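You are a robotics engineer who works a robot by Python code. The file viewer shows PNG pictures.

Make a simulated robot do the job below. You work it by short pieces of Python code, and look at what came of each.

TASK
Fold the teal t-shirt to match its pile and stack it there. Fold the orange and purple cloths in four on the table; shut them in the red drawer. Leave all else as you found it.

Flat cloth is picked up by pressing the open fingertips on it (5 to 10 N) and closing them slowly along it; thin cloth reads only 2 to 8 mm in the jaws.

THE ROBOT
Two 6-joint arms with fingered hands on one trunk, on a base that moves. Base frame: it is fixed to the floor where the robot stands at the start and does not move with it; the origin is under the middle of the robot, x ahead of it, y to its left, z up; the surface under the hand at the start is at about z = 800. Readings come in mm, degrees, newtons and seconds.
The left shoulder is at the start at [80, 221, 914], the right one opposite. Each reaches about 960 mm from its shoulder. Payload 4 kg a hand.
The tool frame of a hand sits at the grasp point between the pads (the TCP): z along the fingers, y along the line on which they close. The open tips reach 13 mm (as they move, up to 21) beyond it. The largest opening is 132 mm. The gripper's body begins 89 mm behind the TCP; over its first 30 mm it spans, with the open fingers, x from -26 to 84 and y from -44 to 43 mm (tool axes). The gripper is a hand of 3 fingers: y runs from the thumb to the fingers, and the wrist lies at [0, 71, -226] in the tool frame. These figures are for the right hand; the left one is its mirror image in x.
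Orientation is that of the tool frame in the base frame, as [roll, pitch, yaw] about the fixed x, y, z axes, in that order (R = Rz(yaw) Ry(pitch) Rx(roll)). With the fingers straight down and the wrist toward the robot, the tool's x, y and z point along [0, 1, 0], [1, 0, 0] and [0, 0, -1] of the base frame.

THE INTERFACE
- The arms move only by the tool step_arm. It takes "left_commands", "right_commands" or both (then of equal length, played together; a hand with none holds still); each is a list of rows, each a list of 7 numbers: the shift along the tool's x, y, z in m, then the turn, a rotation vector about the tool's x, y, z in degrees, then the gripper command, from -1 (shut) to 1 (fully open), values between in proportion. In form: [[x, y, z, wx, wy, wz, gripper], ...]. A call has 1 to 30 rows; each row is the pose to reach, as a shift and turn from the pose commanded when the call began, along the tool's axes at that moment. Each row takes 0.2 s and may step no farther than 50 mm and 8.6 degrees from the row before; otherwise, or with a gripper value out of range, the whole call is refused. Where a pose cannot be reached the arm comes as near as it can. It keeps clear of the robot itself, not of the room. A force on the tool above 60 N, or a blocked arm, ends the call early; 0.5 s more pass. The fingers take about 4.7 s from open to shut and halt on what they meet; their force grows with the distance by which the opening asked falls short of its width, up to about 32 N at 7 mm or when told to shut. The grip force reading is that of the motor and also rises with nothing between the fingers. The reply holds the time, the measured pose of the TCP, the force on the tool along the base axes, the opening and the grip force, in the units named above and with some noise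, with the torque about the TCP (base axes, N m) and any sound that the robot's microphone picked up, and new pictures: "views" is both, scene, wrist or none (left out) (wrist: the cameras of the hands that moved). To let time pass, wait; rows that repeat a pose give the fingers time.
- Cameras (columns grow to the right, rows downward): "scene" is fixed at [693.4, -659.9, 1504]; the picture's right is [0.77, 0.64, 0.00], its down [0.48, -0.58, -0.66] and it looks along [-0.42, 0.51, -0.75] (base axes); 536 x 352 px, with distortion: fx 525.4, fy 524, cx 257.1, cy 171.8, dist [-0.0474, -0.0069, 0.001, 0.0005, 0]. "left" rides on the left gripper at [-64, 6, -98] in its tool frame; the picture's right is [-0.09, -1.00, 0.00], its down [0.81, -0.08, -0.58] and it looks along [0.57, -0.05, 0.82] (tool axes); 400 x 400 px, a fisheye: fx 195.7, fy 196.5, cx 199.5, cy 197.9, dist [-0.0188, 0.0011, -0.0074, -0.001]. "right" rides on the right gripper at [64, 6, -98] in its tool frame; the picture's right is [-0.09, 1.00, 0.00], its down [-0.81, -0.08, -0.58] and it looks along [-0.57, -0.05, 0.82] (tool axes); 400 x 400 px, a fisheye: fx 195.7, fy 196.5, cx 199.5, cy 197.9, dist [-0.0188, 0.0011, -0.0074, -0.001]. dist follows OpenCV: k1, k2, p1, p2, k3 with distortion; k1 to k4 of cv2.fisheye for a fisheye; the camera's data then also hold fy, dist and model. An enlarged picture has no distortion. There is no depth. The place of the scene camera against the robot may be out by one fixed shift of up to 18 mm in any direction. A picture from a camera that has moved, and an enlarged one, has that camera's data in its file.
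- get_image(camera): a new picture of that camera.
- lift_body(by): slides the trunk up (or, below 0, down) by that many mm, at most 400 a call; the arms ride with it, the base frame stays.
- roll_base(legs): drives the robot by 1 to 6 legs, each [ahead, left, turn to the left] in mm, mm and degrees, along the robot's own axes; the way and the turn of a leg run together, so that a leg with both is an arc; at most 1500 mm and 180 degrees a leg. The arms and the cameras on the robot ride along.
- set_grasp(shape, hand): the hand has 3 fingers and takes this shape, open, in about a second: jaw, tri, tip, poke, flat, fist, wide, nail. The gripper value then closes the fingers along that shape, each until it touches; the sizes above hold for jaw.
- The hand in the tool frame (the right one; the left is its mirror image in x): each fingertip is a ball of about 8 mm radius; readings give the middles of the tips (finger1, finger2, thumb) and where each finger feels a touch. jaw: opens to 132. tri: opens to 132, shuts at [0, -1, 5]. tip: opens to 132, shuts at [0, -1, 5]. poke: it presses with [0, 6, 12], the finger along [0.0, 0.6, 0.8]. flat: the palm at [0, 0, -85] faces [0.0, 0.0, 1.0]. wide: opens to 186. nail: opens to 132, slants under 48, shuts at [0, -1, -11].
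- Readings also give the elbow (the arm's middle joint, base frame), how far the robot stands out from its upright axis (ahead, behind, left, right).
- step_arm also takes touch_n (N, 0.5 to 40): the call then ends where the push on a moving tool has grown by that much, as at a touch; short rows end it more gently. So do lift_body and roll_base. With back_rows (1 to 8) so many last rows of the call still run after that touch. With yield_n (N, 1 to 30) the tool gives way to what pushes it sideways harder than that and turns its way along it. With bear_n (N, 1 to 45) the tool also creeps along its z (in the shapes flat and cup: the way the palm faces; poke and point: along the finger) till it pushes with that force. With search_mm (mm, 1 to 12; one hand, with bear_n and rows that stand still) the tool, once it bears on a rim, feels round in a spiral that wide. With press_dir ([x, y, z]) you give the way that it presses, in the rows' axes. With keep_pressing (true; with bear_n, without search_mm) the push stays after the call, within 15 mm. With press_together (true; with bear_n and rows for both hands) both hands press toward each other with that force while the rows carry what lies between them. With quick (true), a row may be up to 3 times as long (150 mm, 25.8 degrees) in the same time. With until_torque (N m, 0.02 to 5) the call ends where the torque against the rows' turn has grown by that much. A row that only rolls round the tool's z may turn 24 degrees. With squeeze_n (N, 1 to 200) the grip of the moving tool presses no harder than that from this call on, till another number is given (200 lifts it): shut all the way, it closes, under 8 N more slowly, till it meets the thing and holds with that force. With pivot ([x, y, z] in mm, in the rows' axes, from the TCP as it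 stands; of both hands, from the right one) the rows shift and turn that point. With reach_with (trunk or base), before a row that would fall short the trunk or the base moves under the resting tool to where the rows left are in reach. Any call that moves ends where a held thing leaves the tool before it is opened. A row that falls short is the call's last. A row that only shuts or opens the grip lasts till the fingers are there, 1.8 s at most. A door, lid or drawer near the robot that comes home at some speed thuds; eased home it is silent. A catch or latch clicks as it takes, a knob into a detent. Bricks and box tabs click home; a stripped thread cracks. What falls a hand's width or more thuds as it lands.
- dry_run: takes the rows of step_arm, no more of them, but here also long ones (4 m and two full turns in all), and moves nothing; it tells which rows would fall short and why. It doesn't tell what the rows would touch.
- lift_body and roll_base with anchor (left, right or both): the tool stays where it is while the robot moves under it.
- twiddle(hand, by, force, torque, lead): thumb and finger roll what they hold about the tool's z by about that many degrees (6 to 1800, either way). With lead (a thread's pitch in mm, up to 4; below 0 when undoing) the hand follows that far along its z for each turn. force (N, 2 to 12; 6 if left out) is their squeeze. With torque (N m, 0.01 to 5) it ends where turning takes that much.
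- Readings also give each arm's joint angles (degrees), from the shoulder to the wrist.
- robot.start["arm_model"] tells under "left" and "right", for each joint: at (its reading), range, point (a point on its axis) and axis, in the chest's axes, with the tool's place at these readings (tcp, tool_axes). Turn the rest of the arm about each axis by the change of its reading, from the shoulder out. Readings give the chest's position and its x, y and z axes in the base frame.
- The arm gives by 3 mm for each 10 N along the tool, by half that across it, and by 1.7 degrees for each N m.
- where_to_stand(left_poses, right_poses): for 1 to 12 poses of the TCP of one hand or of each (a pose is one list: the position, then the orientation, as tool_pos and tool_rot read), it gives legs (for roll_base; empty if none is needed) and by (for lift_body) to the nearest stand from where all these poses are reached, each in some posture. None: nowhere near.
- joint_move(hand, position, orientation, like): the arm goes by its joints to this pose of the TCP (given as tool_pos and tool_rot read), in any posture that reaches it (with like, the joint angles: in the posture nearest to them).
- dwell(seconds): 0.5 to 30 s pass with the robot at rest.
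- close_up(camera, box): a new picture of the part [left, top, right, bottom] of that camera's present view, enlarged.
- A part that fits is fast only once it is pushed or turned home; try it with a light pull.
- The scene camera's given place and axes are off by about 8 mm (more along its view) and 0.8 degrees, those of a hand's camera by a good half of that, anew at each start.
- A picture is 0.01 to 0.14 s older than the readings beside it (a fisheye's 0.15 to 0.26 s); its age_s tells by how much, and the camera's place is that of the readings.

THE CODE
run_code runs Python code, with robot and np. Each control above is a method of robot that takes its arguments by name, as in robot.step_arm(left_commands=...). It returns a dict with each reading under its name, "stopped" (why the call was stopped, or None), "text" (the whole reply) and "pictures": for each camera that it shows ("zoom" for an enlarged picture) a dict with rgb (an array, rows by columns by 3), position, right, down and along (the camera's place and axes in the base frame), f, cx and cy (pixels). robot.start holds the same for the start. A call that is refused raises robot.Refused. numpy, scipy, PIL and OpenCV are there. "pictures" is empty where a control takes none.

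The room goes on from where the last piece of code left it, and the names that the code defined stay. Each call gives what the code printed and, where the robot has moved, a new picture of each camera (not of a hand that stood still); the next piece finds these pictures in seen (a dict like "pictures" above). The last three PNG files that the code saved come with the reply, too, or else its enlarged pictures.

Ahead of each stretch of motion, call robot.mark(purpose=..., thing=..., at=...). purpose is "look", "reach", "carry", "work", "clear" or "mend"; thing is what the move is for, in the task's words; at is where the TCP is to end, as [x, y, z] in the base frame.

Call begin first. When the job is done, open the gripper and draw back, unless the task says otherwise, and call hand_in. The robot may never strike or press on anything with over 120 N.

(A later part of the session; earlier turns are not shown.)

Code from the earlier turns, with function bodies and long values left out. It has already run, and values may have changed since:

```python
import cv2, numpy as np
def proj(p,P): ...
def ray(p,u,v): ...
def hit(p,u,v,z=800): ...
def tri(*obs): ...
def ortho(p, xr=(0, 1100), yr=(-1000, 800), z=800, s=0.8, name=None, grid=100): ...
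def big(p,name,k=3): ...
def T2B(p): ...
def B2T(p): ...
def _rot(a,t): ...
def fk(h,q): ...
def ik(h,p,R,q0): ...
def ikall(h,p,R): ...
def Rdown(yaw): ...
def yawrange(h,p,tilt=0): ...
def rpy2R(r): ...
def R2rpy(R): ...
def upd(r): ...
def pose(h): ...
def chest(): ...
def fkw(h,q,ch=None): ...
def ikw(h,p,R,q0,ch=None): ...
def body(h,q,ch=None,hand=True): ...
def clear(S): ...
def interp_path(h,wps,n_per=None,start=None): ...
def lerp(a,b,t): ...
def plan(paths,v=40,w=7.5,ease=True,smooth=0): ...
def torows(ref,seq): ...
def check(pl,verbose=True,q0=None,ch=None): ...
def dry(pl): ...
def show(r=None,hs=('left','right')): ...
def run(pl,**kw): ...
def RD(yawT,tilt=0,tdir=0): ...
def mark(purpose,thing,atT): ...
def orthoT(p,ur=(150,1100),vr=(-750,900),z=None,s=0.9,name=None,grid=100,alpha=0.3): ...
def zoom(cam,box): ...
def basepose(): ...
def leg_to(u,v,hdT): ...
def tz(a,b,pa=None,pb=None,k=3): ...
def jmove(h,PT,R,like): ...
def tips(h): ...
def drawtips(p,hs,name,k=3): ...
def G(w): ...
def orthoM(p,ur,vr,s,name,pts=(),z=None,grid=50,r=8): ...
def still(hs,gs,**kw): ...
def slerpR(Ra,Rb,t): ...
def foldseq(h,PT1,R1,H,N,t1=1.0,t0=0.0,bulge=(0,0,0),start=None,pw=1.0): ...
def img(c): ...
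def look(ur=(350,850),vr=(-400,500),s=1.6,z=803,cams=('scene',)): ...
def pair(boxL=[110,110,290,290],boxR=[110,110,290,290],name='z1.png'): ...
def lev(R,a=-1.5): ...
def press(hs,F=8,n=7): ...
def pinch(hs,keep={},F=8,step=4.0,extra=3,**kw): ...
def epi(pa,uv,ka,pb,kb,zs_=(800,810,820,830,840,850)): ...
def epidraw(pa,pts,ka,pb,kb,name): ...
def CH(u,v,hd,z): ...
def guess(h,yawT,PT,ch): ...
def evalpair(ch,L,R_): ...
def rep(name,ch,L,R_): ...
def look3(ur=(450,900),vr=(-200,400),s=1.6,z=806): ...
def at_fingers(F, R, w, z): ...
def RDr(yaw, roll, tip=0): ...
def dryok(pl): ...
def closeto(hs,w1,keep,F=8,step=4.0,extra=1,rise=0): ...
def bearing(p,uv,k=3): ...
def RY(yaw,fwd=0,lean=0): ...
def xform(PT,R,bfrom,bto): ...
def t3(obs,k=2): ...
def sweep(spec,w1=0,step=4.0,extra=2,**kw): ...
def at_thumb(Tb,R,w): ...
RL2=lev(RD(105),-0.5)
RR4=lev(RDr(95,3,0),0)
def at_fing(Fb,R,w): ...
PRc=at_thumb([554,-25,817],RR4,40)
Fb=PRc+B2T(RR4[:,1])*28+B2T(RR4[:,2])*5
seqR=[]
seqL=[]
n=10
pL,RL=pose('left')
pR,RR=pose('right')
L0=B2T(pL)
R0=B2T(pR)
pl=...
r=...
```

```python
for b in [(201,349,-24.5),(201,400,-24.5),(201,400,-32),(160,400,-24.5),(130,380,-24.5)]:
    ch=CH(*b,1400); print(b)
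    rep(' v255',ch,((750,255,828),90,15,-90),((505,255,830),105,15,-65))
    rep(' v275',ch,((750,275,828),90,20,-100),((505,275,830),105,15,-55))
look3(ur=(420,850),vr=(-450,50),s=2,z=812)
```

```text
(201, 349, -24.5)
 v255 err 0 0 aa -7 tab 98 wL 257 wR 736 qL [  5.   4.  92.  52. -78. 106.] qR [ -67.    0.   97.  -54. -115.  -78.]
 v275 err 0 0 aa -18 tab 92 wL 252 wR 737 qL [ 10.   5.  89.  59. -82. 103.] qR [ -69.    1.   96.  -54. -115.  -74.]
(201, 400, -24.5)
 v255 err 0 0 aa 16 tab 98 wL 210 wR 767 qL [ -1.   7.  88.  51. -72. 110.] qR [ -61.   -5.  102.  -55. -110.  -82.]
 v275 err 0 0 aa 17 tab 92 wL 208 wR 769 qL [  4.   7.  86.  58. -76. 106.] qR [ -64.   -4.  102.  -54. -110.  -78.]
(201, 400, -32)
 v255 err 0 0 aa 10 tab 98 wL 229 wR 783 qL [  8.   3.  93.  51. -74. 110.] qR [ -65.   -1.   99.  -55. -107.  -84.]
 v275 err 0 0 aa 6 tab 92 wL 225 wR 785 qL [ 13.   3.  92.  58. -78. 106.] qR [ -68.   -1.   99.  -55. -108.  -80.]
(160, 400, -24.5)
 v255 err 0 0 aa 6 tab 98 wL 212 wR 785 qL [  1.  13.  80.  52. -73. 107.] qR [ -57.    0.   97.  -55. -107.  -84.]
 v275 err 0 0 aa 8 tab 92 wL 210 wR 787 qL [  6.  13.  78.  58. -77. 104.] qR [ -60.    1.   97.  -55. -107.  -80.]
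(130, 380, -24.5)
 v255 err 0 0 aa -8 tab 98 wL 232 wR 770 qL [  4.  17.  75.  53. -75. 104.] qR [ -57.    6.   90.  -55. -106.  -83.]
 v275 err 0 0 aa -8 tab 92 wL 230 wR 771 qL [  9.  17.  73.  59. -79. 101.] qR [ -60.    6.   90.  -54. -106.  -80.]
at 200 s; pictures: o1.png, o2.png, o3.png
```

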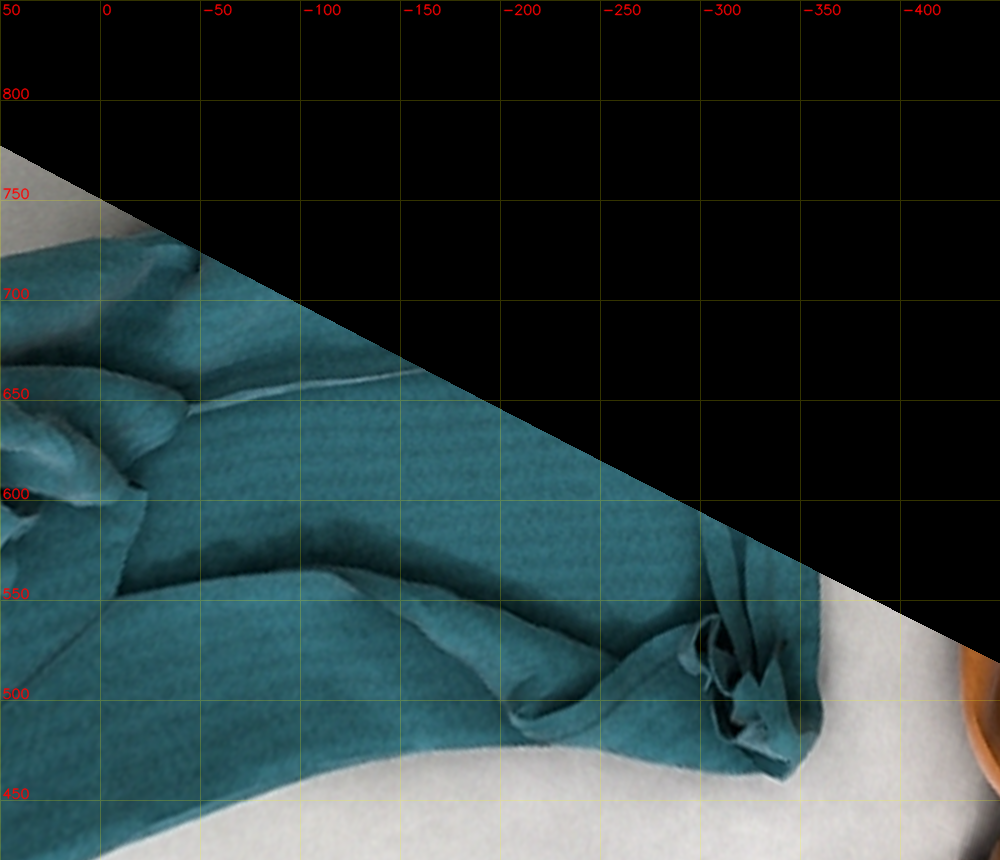

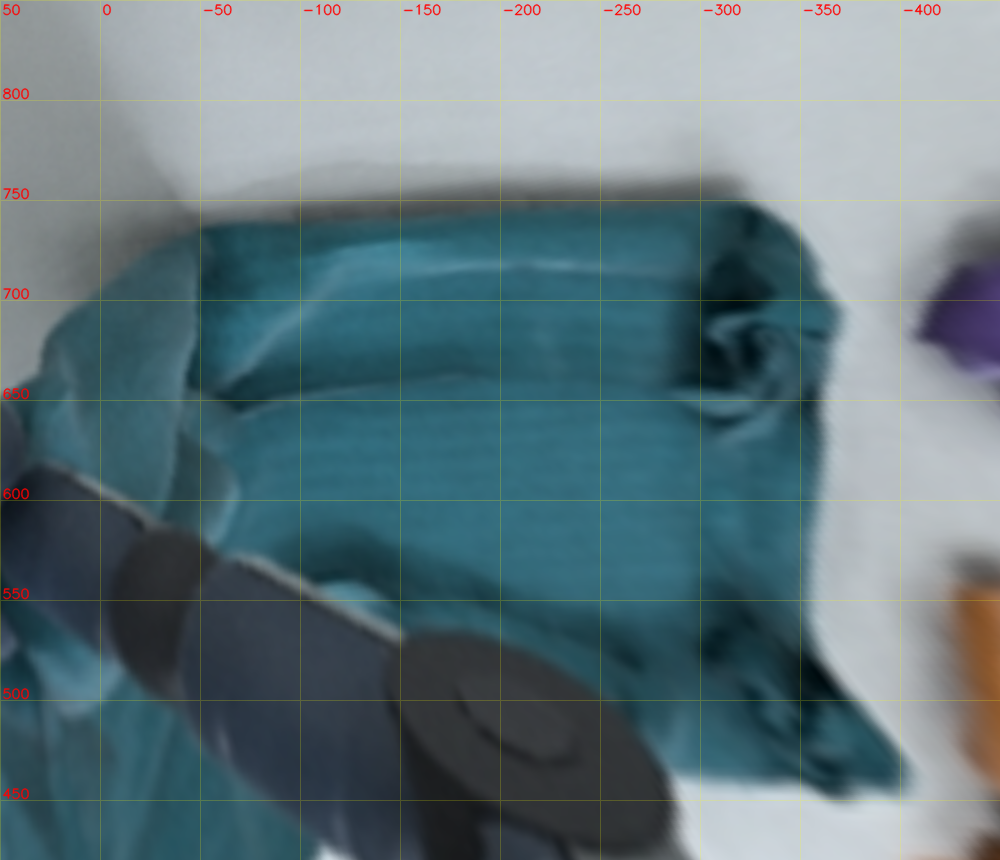

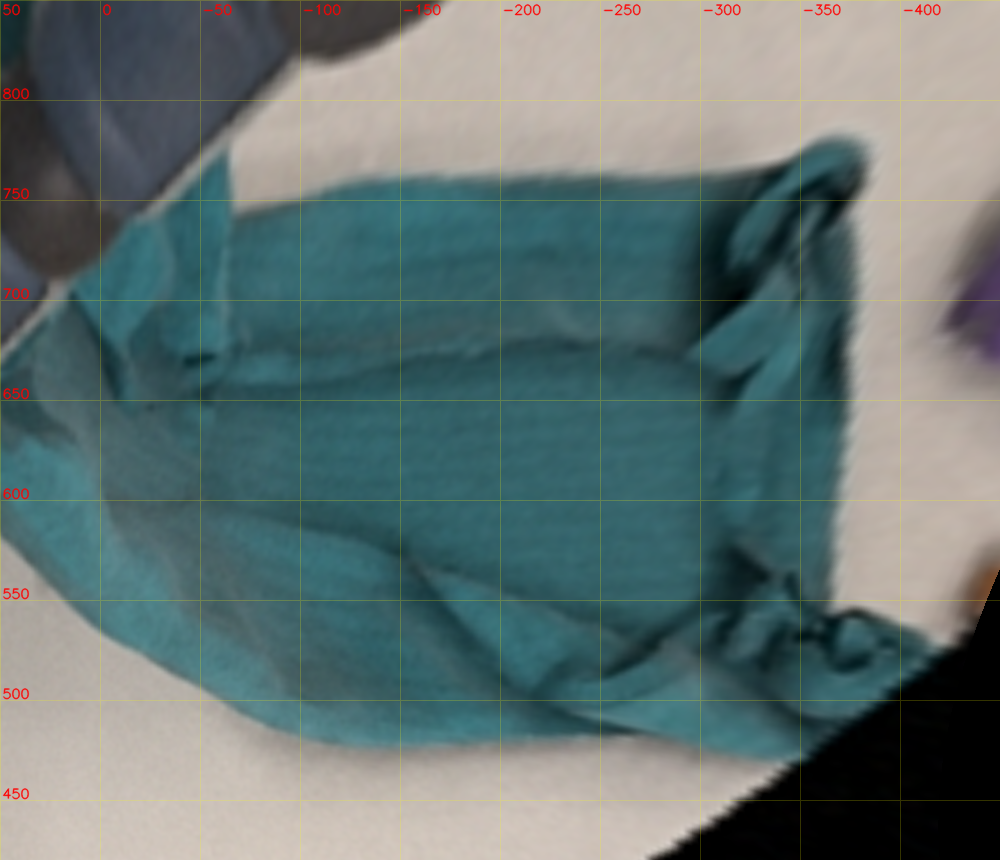

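```python
mark('mend','teal t-shirt',[503,255,832])
r=upd(robot.roll_base(legs=[leg_to(203,402,-24.5)])); show(r)
RLe=RD(88,10,-95); RRe=RD(108,10,-40)
pl=plan({'left':[(T2B([748,185,965]),None,-1),(T2B([748,232,880]),RLe,-1),(T2B([748,258,832]),RLe,-1)],
         'right':[(T2B([503,180,962]),None,-1),(T2B([500,225,880]),RRe,-1),(T2B([500,248,836]),RRe,-1)]},v=26,smooth=1)
check(pl)
if dryok(pl):
    r=run(pl); show(r); look3(ur=(420,850),vr=(-400,350),s=1.9,z=810)
```

```text
left T [ 752.4  109.3 1039.3] yaw 92 z [   0.    0. -100.] F [-1.   2.3 -0.6] w 5.7 gf 32.1 q [-21.  33.  91.  26. -92. 146.]
right T [ 511.4  108.9 1033.9] yaw 104 z [ 10.   3. -99.] F [0.1 0.3 0. ] w 9.2 gf 32.8 q [ -26.   -1.  140.  -42. -115. -128.]
t 202.1 chestT [ 206.2  400.5 1400.1] base [347.0, 292.9, -47.8]
left rows 12 ikerr 0.0 jump 5 clear {'table': 105, 'wallL': 211, 'wallR': 733, 'wallB': 216} 
   qmin [-20.   8.  89.  26. -91. 113.] qmax [ -3.  32.  97.  46. -76. 145.] end [ -3.   8.  89.  46. -76. 113.]
right rows 12 ikerr 0.0 jump 4 clear {'table': 104, 'wallL': 417, 'wallR': 729, 'wallB': 512} 
   qmin [ -58.  -11.  110.  -51. -115. -125.] qmax [ -27.   -2.  139.  -42. -104.  -84.] end [ -58.  -10.  110.  -50. -104.  -84.]
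   arm-arm 51
left T [748.  257.9 832.2] yaw 88 z [ -1. -18. -98.] F [-1.9  2.8 -1. ] w 5.7 gf 32.0 q [ -3.   8.  90.  46. -76. 113.]
right T [500.5 248.2 835.5] yaw 108 z [ 13. -11. -98.] F [-0.1 -0.4  1. ] w 9.2 gf 32.0 q [ -58.  -10.  110.  -50. -104.  -84.]
t 206.3 chestT [ 205.5  403.1 1400.1] base [347.0, 292.9, -47.7]
at 206 s; pictures: scene, right, left, o1.png, o2.png, o3.png
```

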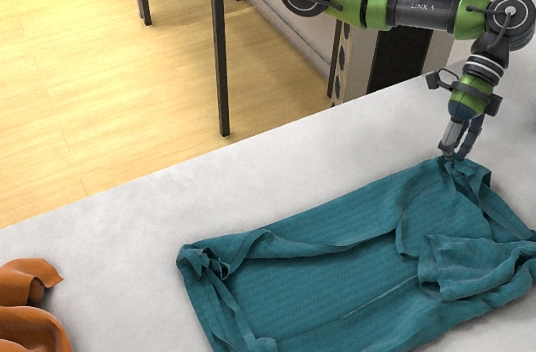

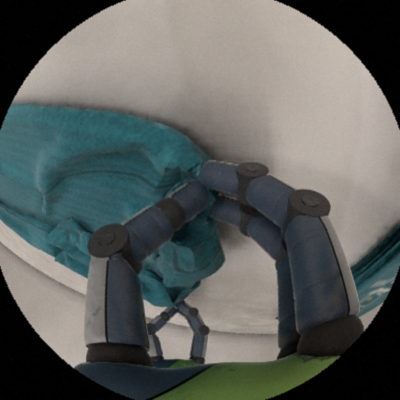

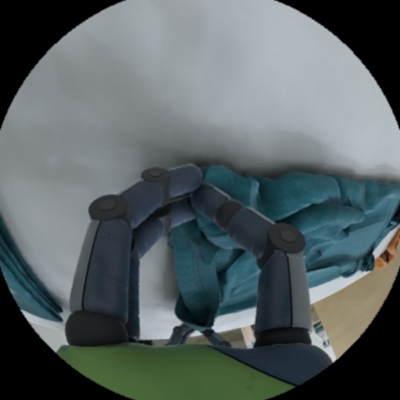

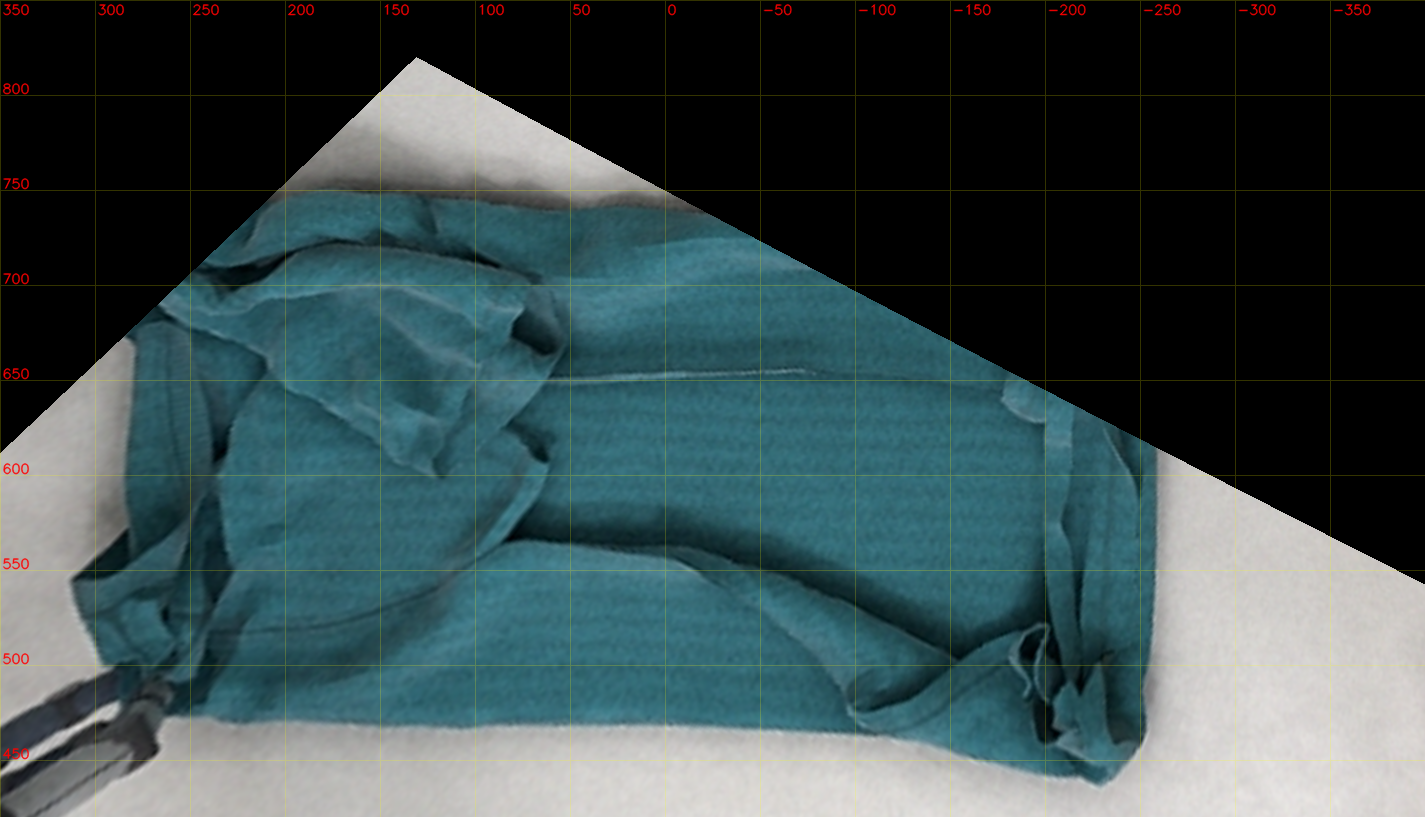

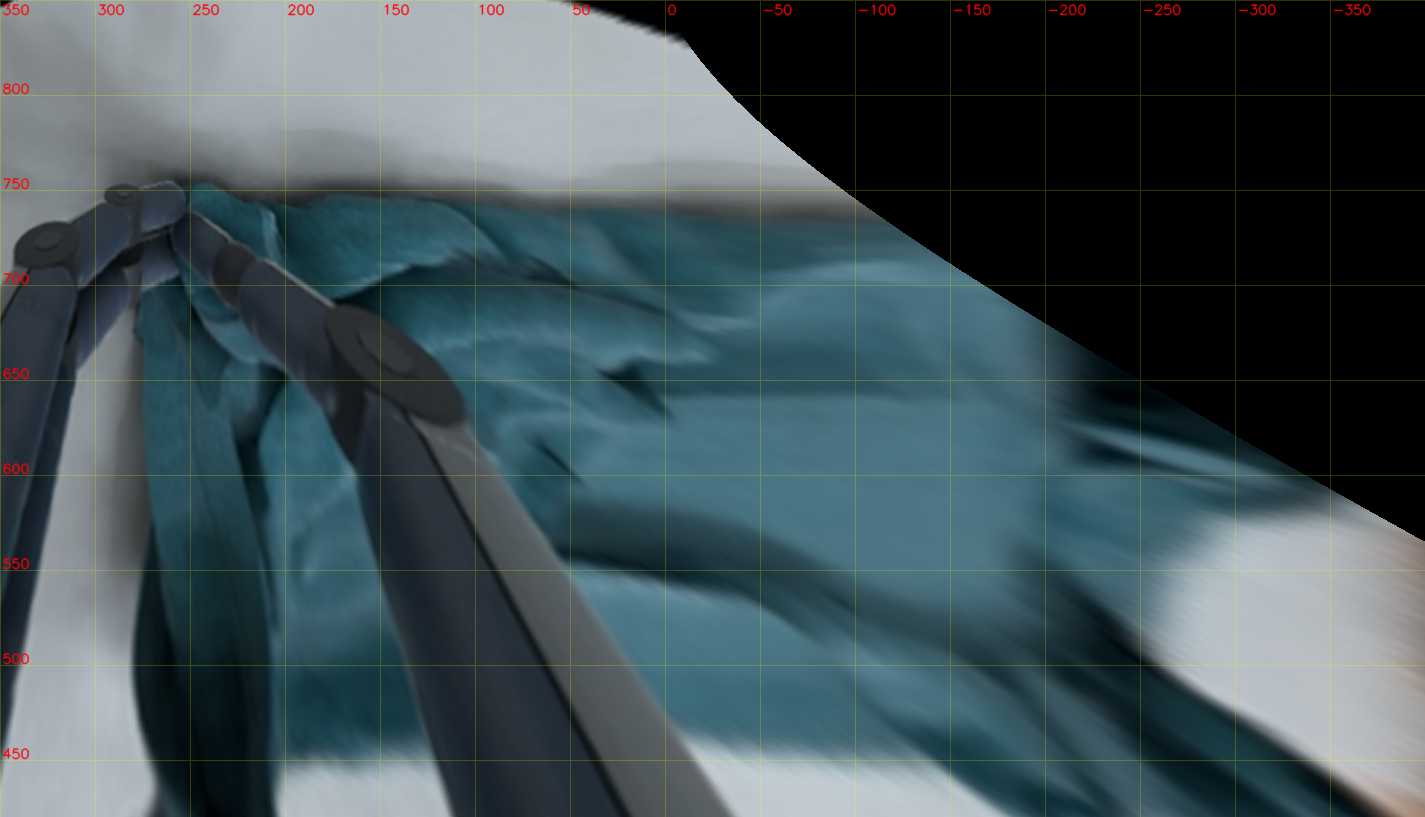

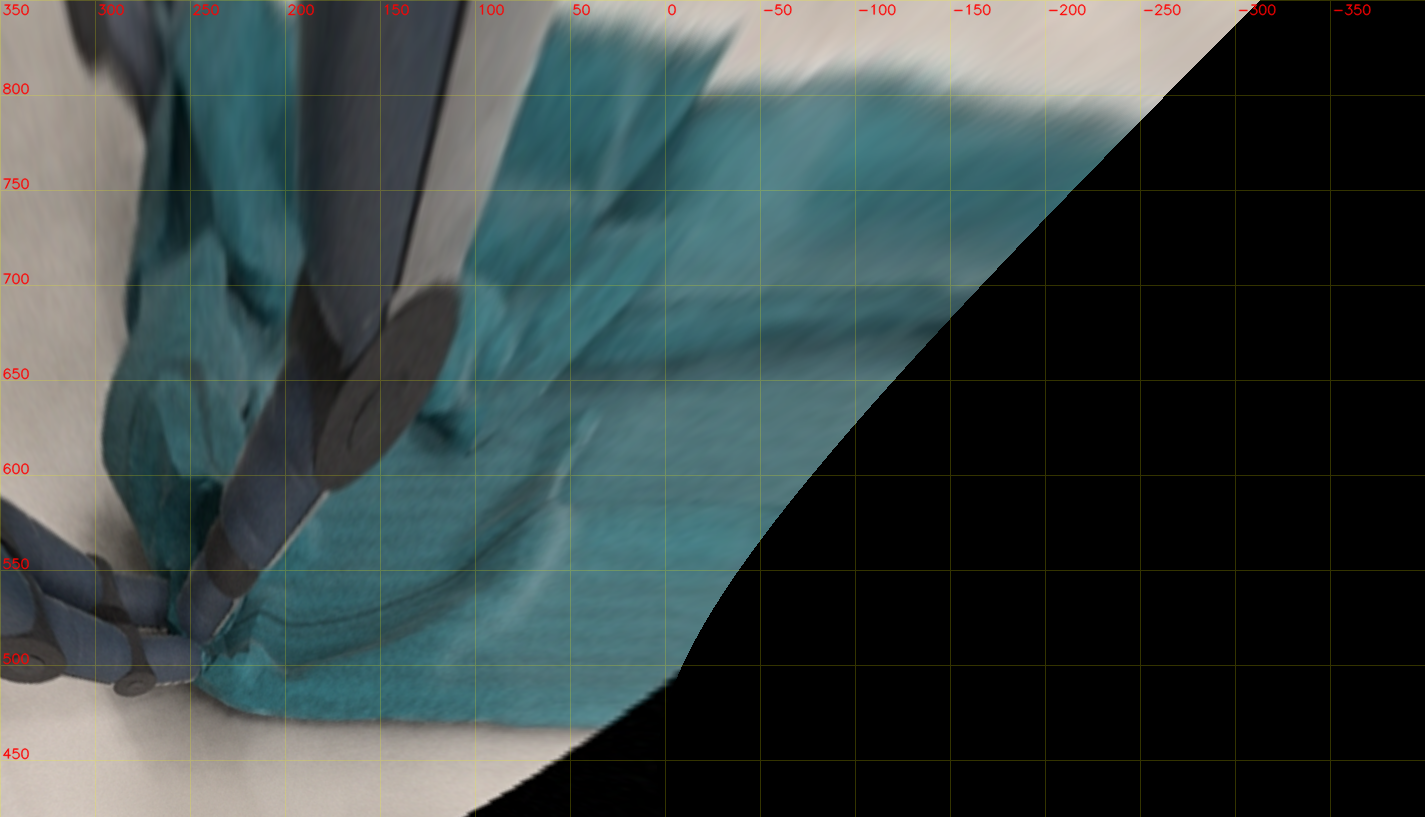

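```python
RLf=RD(88,3,-95); RRf=RD(100,6,-10)
pl=plan({'left':[(T2B([748,272,826]),RLf,G(36))],'right':[(T2B([497,264,828]),RRf,G(36))]},v=4,w=2.5,ease=False)
check(pl)
mark('clear','teal t-shirt',[748,272,826])
if dryok(pl):
    r=run(pl); show(r); pair([80,80,320,320],[80,80,320,320]); big(zoom('scene',[380,110,536,290]),'z2.png',2)
```

```text
left rows 5 ikerr 0.0 jump 2 clear {'table': 100, 'wallL': 208, 'wallR': 893, 'wallB': 218} 
   qmin [ -5.   8.  89.  38. -78. 114.] qmax [ -4.   9.  89.  44. -76. 116.] end [ -5.   9.  89.  38. -78. 116.]
right rows 5 ikerr 0.0 jump 2 clear {'table': 97, 'wallL': 416, 'wallR': 753, 'wallB': 525} 
   qmin [ -57.  -10.  109.  -48. -108.  -83.] qmax [ -56.   -9.  110.  -43. -105.  -78.] end [ -56.   -9.  109.  -43. -108.  -78.]
   arm-arm 42
left T [748.5 271.9 826. ] yaw 88 z [  -0.   -5. -100.] F [-1.6  2.5 -0.6] w 36.3 gf 0.0 q [ -5.   9.  90.  38. -78. 117.]
right T [496.5 264.3 828.6] yaw 100 z [ 10.  -2. -99.] F [ 0.3 -0.5  1. ] w 36.3 gf 0.1 q [ -56.   -9.  110.  -43. -108.  -78.]
t 207.9 chestT [ 205.6  403.3 1400.1] base [347.0, 292.9, -47.7]
at 208 s; pictures: scene, right, left, z1.png, z2.png
```

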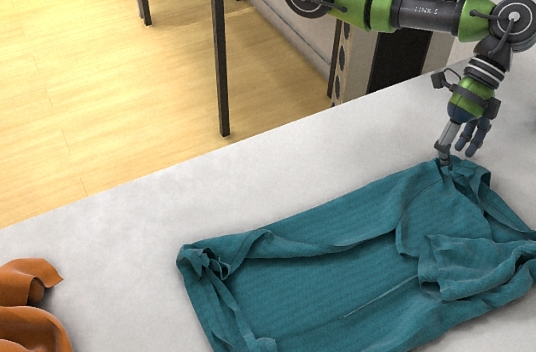

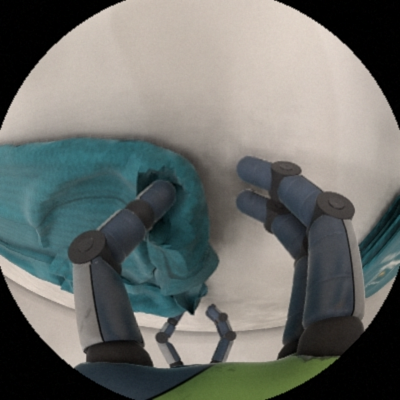

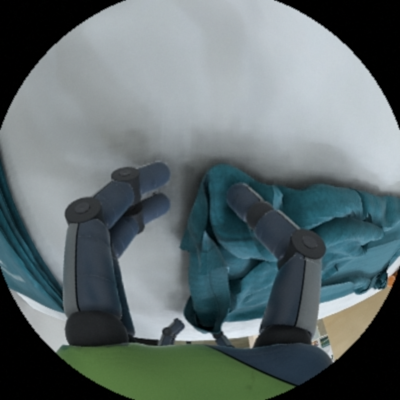

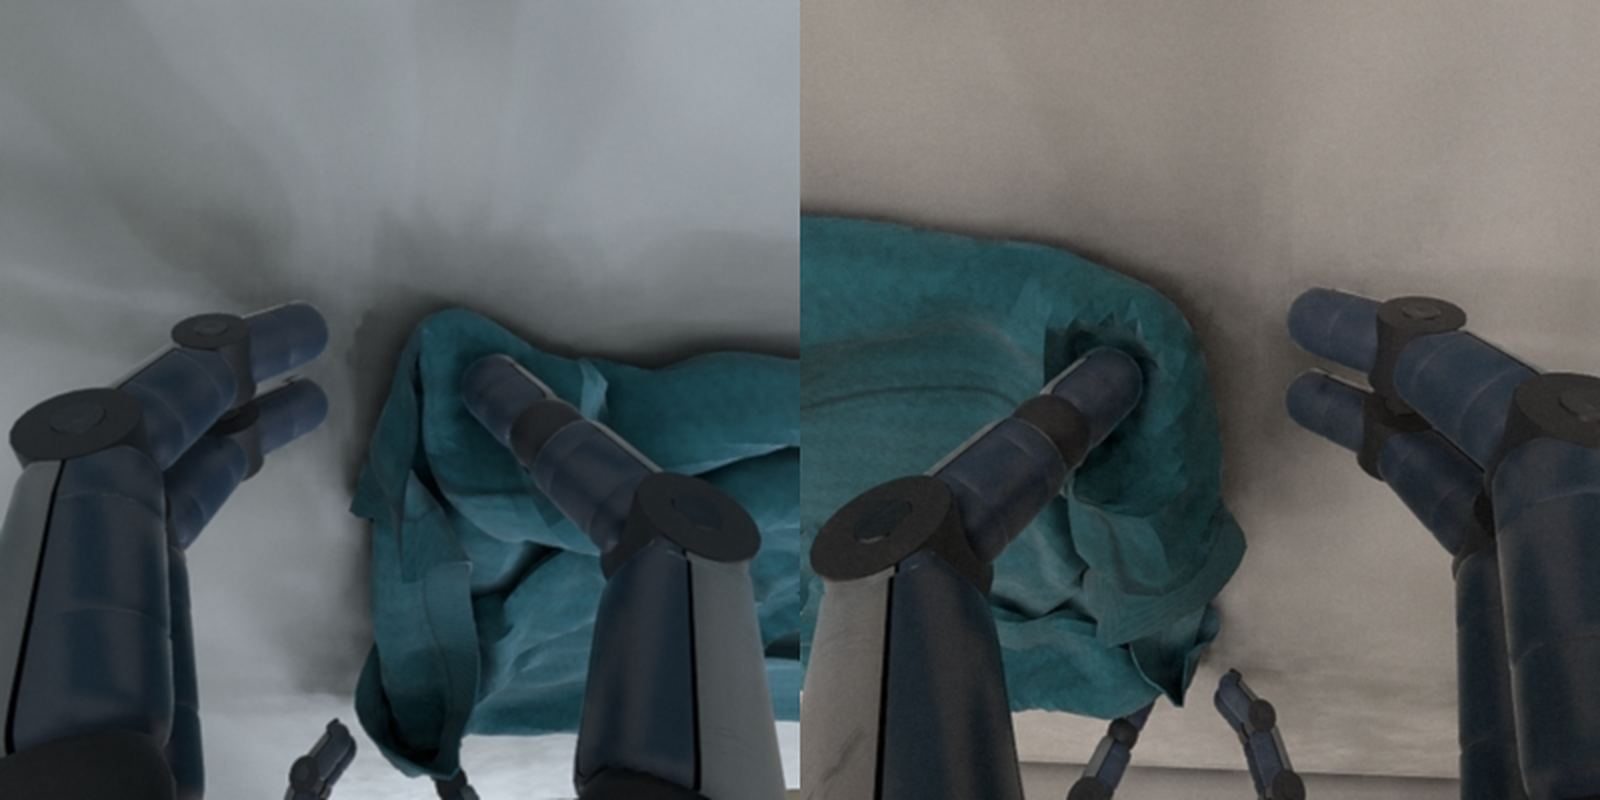

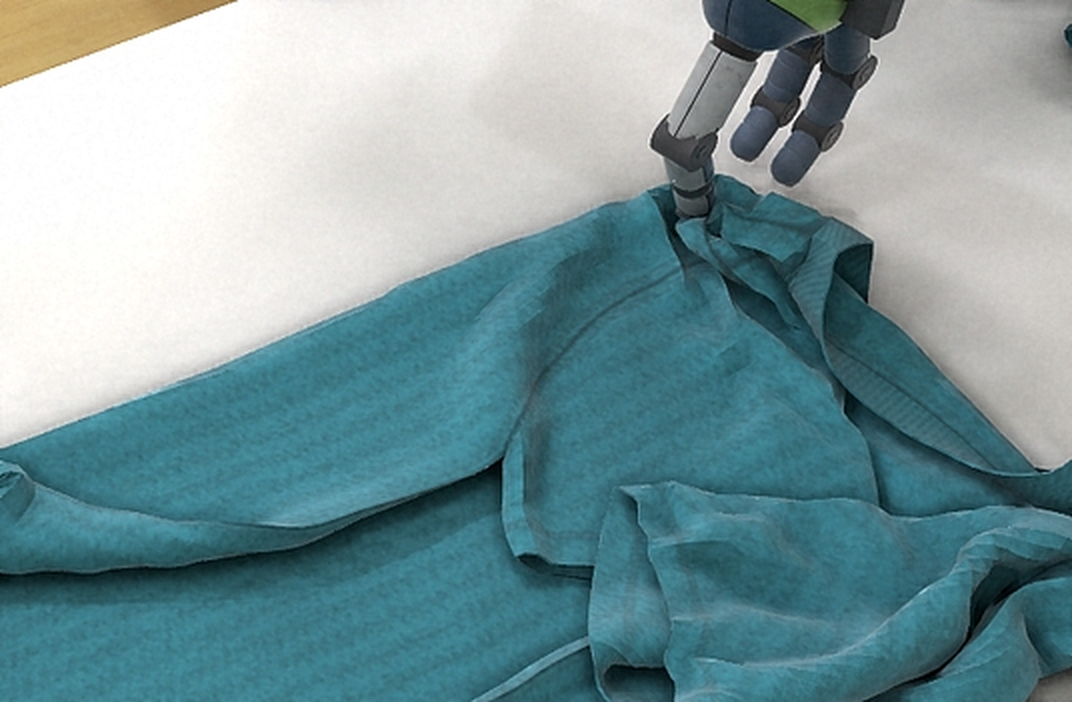

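```python
pl=plan({'left':[(T2B([748,300,827]),None,None),(T2B([748,330,836]),None,None),(T2B([745,325,880]),None,None),(T2B([725,215,950]),RD(95,3,-90),None)],
         'right':[(T2B([497,292,829]),None,None),(T2B([497,318,839]),None,None),(T2B([497,308,885]),None,None),(T2B([505,205,950]),RDr(100,6),None)]},v=18,smooth=1)
check(pl)
mark('clear','teal t-shirt',[725,215,950])
if dryok(pl):
    r=run(pl); show(r); look3(ur=(420,850),vr=(-100,400),s=2,z=815)
```

```text
left rows 15 ikerr 0.0 jump 3 clear {'table': 101, 'wallL': 205, 'wallR': 836, 'wallB': 219} 
   qmin [-13.   5.  90.  30. -89. 113.] qmax [  2.  14. 104.  40. -79. 140.] end [-13.  14. 104.  30. -86. 140.]
right rows 15 ikerr 11.3 jump 3 clear {'table': 98, 'wallL': 369, 'wallR': 760, 'wallB': 518} 
   qmin [ -63.   -8.  107.  -46. -115. -101.] qmax [ -44.   -4.  129.  -43. -109.  -74.] end [ -44.   -7.  129.  -45. -115. -101.]
   arm-arm 23
right hand would fall short: row 6, 7, 8, 9, 10, 11, 12 (row 6: joint 5 at its end (1 is at the shoulder); short by 18.0 mm and 0.0 degrees; another posture of the arm reaches the last pose; with reach_with the robot looks for a place from which the rows are in reach)
left fingertips at the last pose, as now bent (base frame): [[770.0, -64.0, 943.0], [748.0, -56.0, 944.0], [743.0, -110.0, 947.0]]
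right fingertips at the last pose, as now bent (base frame): [[540.0, 19.0, 943.0], [563.0, 13.0, 946.0], [539.0, -36.0, 945.0]]
at 208 s; pictures: scene
```

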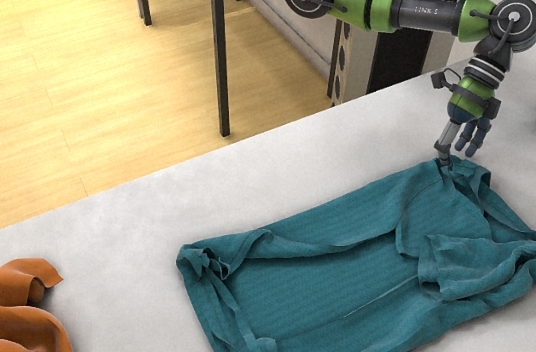

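```python
RRg=RD(100,16,50)
pl=plan({'left':[(T2B([748,300,827]),None,None),(T2B([748,330,836]),None,None),(T2B([745,325,880]),None,None),(T2B([725,215,950]),RD(95,3,-90),None)],
         'right':[(T2B([497,292,832]),RD(100,11,30),None),(T2B([497,320,845]),RRg,None),(T2B([500,308,888]),None,None),(T2B([510,205,950]),RDr(100,9),None)]},v=18,smooth=1)
check(pl)
mark('clear','teal t-shirt',[725,215,950])
if dryok(pl):
    r=run(pl); show(r); look3(ur=(420,850),vr=(-100,400),s=2,z=815)
```

```text
left rows 15 ikerr 0.0 jump 3 clear {'table': 101, 'wallL': 205, 'wallR': 836, 'wallB': 219} 
   qmin [-13.   5.  90.  30. -89. 113.] qmax [  2.  14. 104.  40. -79. 140.] end [-13.  14. 104.  30. -86. 140.]
right rows 15 ikerr 0.0 jump 3 clear {'table': 97, 'wallL': 415, 'wallR': 750, 'wallB': 519} 
   qmin [ -58.  -11.  110.  -45. -113.  -99.] qmax [ -44.   -8.  130.  -33. -104.  -72.] end [ -44.   -8.  130.  -45. -113.  -99.]
   arm-arm 45
left T [724.  215.3 950. ] yaw 95 z [  -0.   -5. -100.] F [-1.4  2.9 -0.6] w 36.3 gf 0.0 q [-13.  14. 105.  30. -87. 140.]
right T [510.  204.4 949.6] yaw 100 z [ 15.   4. -99.] F [ 0.4 -0.1  0.4] w 36.5 gf 0.1 q [ -44.   -8.  130.  -45. -113.  -99.]
t 211.8 chestT [ 205.5  402.7 1400.1] base [347.0, 292.9, -47.7]
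at 212 s; pictures: scene, right, left, o1.png, o2.png, o3.png
```

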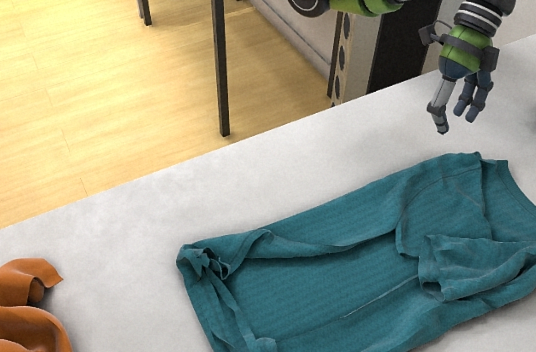

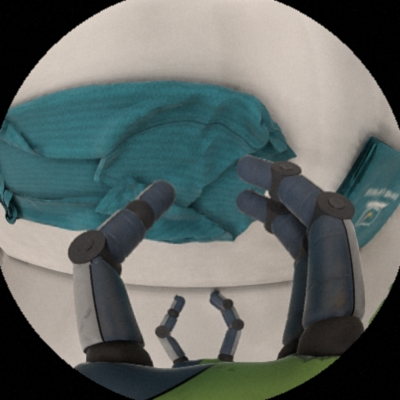

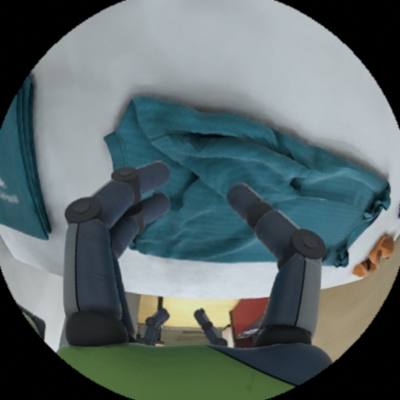

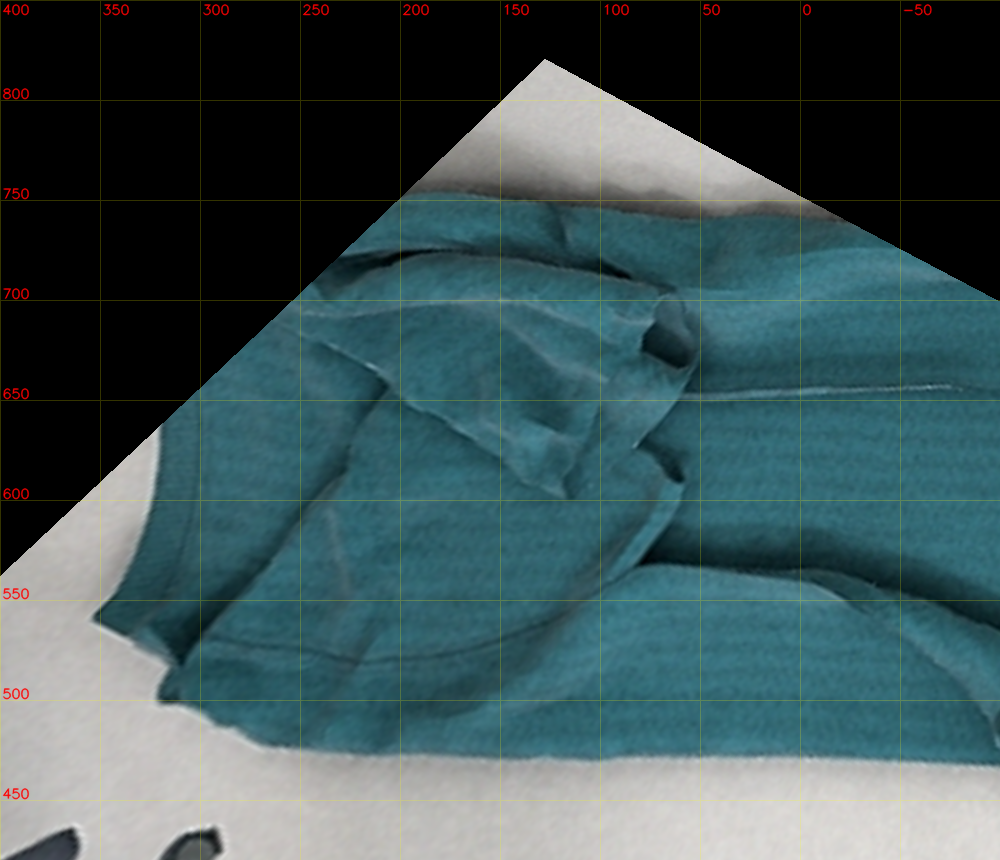

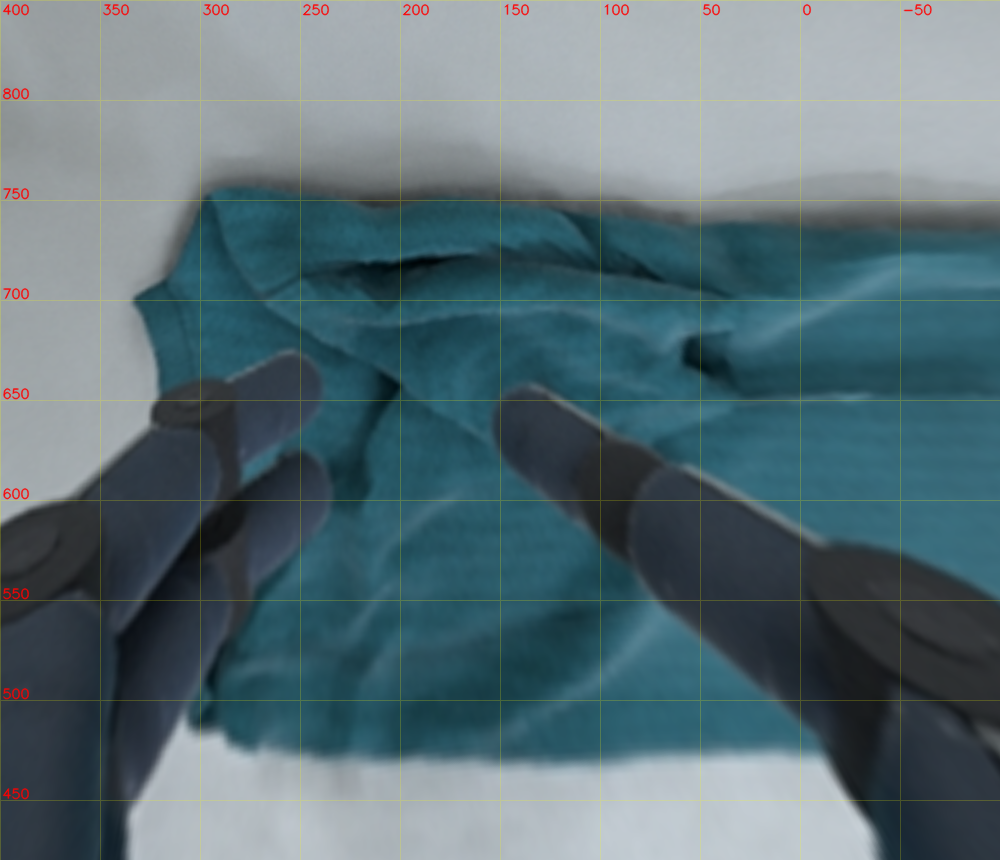

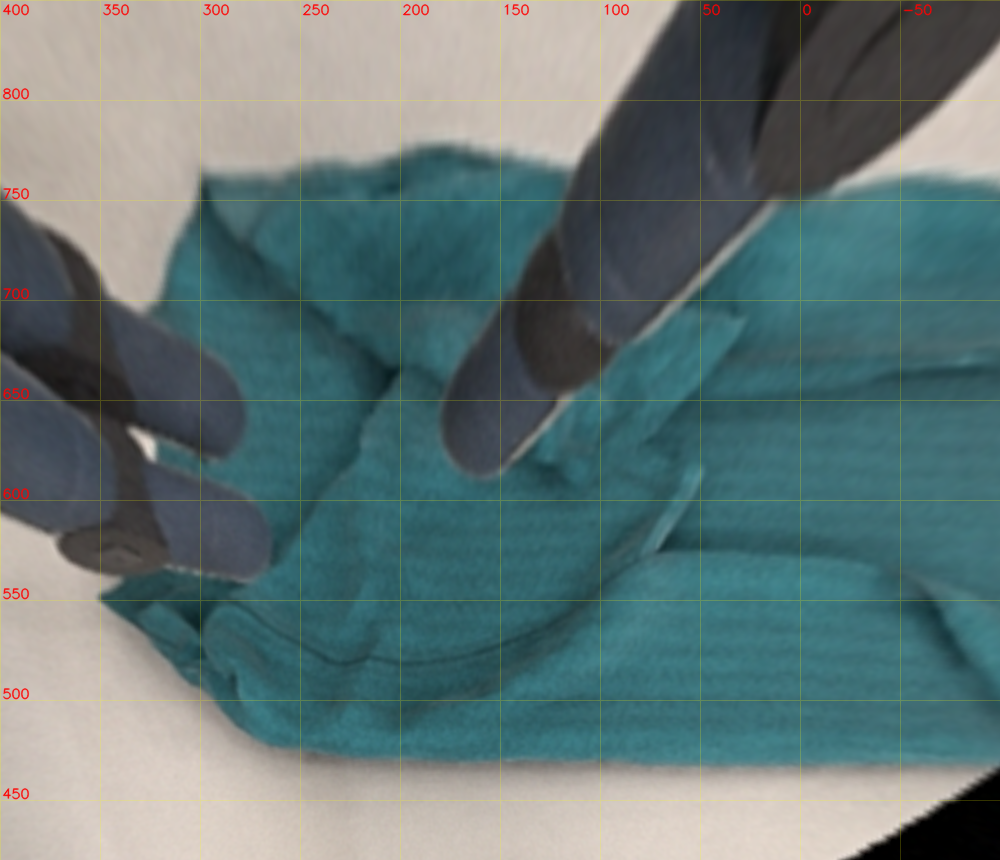

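```python
big(zoom('scene',[165,215,295,352]),'z1.png',2); big(zoom('scene',[170,220,260,300]),'z2.png',2); big(zoom('scene',[380,140,536,320]),'z3.png',2)
```

```text
at 212 s; pictures: z1.png, z2.png, z3.png
```

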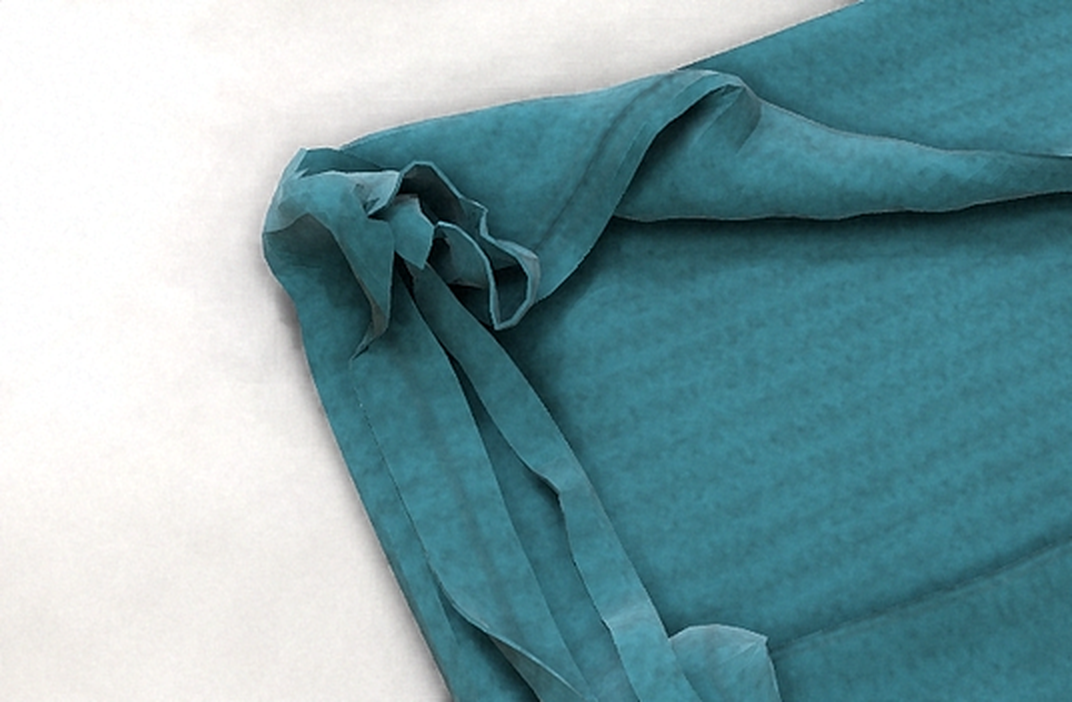

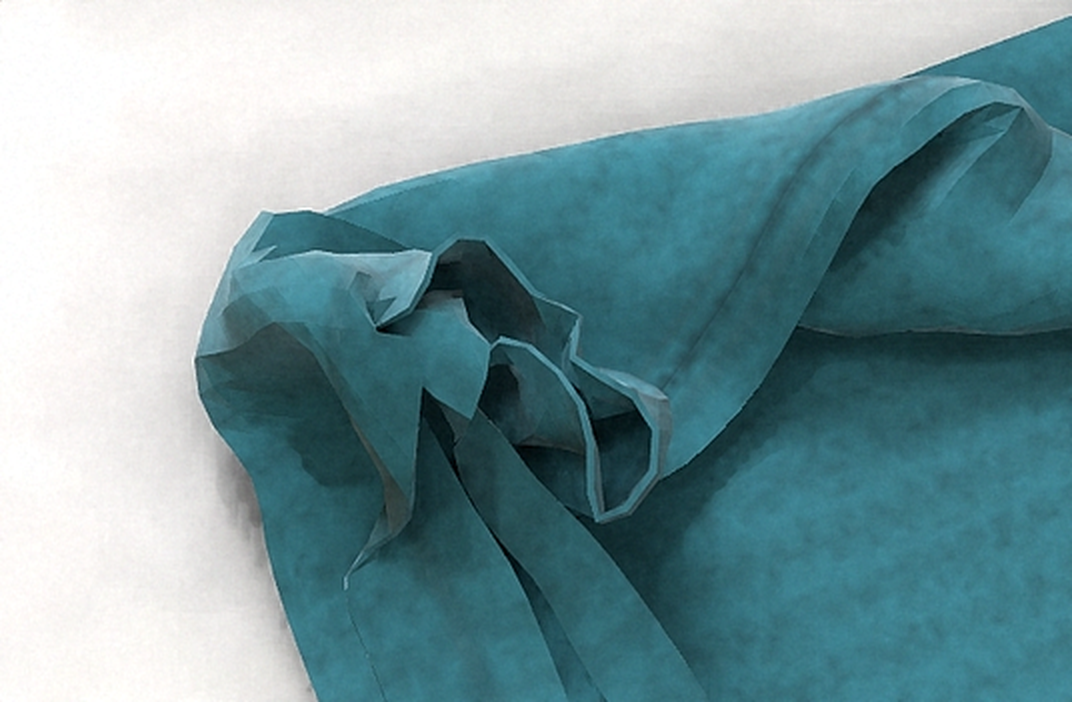

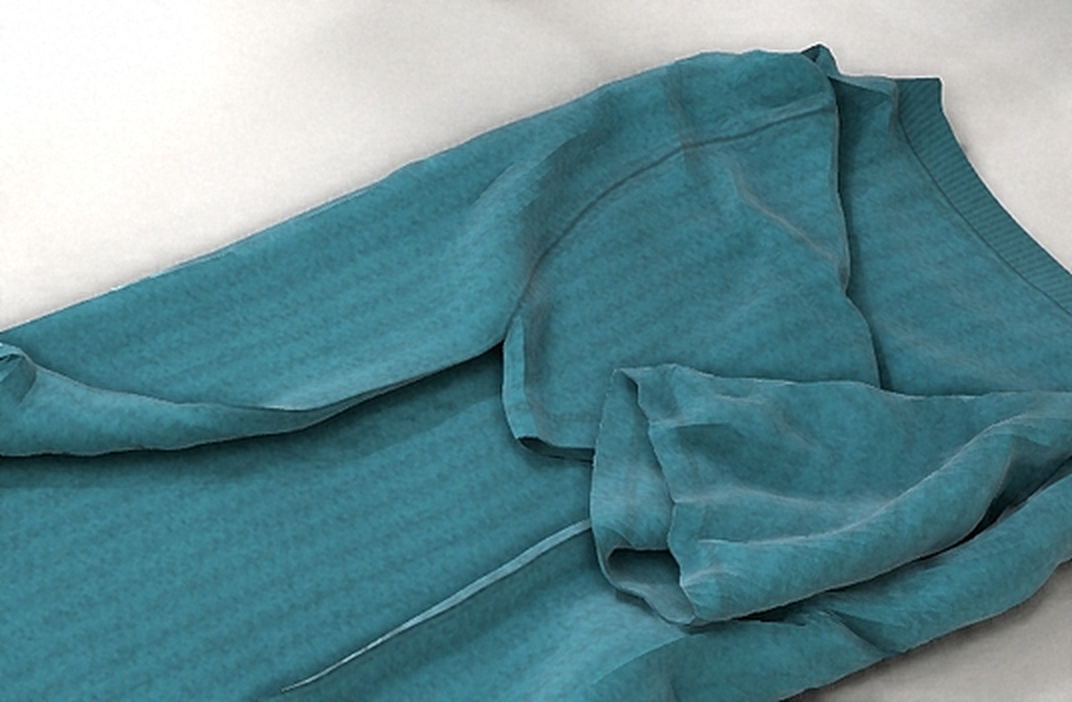

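```python
for b in [(203,120,-25),(203,60,-25),(203,0,-25)]:
    ch=CH(*b,1400); print(b)
    rep(' start',ch,((690,-170,845),92,28,-90),((515,-110,845),100,28,-80))
    rep(' end',ch,((690,-365,855),92,28,-90),((535,-365,855),100,28,-80))
```

```text
(203, 120, -25)
 start err 0 0 aa -26 tab 105 wL 495 wR 486 qL [-17.   8.  85.  59. -52. 113.] qR [ -54.   -5.   99.  -68. -109.  -87.]
 end err 0 0 aa 35 tab 115 wL 525 wR 307 qL [-32.  36.  43.  65. -33. 107.] qR [ -10.   -7.  103.  -64.  -70. -106.]
(203, 60, -25)
 start err 0 5 aa -40 tab 104 wL 549 wR 443 qL [-11.   2.  92.  61. -58. 111.] qR [ -62.   -1.   95.  -67. -115.  -83.]
 end err 0 0 aa 26 tab 115 wL 574 wR 307 qL [-28.  25.  62.  58. -40. 115.] qR [ -20.   -9.  104.  -66.  -79. -101.]
(203, 0, -25)
 start err 0 27 aa -46 tab 100 wL 595 wR 390 qL [ -3.  -3.  97.  63. -65. 107.] qR [ -67.    3.   91.  -65. -115.  -80.]
 end err 0 0 aa 18 tab 115 wL 625 wR 307 qL [-24.  16.  75.  57. -45. 117.] qR [-31.  -8. 104. -68. -88. -97.]
at 212 s; pictures: none, as the robot has not moved
```

```python
for b in [(203,170,-25),(203,120,-25),(203,70,-25)]:
    ch=CH(*b,1400); print(b)
    rep(' hover',ch,((724,b[1]-187,950),95,3,-90),((510,b[1]-198,950),100,9,10))
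    rep(' start',ch,((720,40,930),92,15,-90),((515,-105,842),100,22,-70))
    rep(' mid',ch,((690,-170,845),92,28,-90),((535,-365,855),100,24,-80))
    rep(' end',ch,((690,-365,855),92,28,-90),((500,-330,950),100,10,-20))
```

```text
(203, 170, -25)
 hover err 0 0 aa 80 tab 174 wL 449 wR 530 qL [-13.  13. 104.  30. -86. 140.] qR [ -44.   -7.  129.  -45. -113.  -99.]
 start err 0 0 aa 103 tab 104 wL 439 wR 523 qL [ -1.   3. 110.  47. -83. 126.] qR [-44. -11. 107. -62. -99. -88.]
 mid err 0 0 aa 106 tab 105 wL 452 wR 300 qL [-22.  13.  77.  58. -47. 114.] qR [  -1.   -3.  101.  -56.  -64. -114.]
 end err 8 0 aa 122 tab 118 wL 489 wR 292 qL [-34.  53.  12.  92. -26.  77.] qR [   9.   -4.  124.  -26.  -82. -137.]
(203, 120, -25)
 hover err 0 0 aa 80 tab 174 wL 499 wR 480 qL [-13.  13. 104.  30. -86. 140.] qR [ -44.   -7.  129.  -45. -113.  -99.]
 start err 0 0 aa 81 tab 104 wL 480 wR 478 qL [  6.   1. 113.  50. -88. 122.] qR [ -52.   -8.  104.  -62. -106.  -85.]
 mid err 0 0 aa 106 tab 105 wL 495 wR 300 qL [-17.   8.  85.  59. -52. 113.] qR [  -8.   -6.  104.  -59.  -70. -110.]
 end err 0 0 aa 126 tab 115 wL 525 wR 292 qL [-32.  36.  43.  65. -33. 107.] qR [   1.   -7.  128.  -30.  -85. -131.]
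(203, 70, -25)
 hover err 0 0 aa 80 tab 174 wL 549 wR 430 qL [-13.  13. 104.  30. -86. 140.] qR [ -44.   -7.  129.  -45. -113.  -99.]
 start err 0 0 aa 52 tab 104 wL 522 wR 441 qL [ 14.  -1. 115.  53. -94. 118.] qR [ -59.   -4.  100.  -62. -112.  -81.]
 mid err 0 0 aa 106 tab 105 wL 540 wR 300 qL [-12.   3.  91.  61. -57. 111.] qR [ -17.   -8.  105.  -61.  -77. -105.]
 end err 0 0 aa 126 tab 115 wL 566 wR 292 qL [-29.  26.  60.  59. -38. 114.] qR [  -8.  -10.  131.  -35.  -90. -124.]
at 212 s; pictures: none, as the robot has not moved
```

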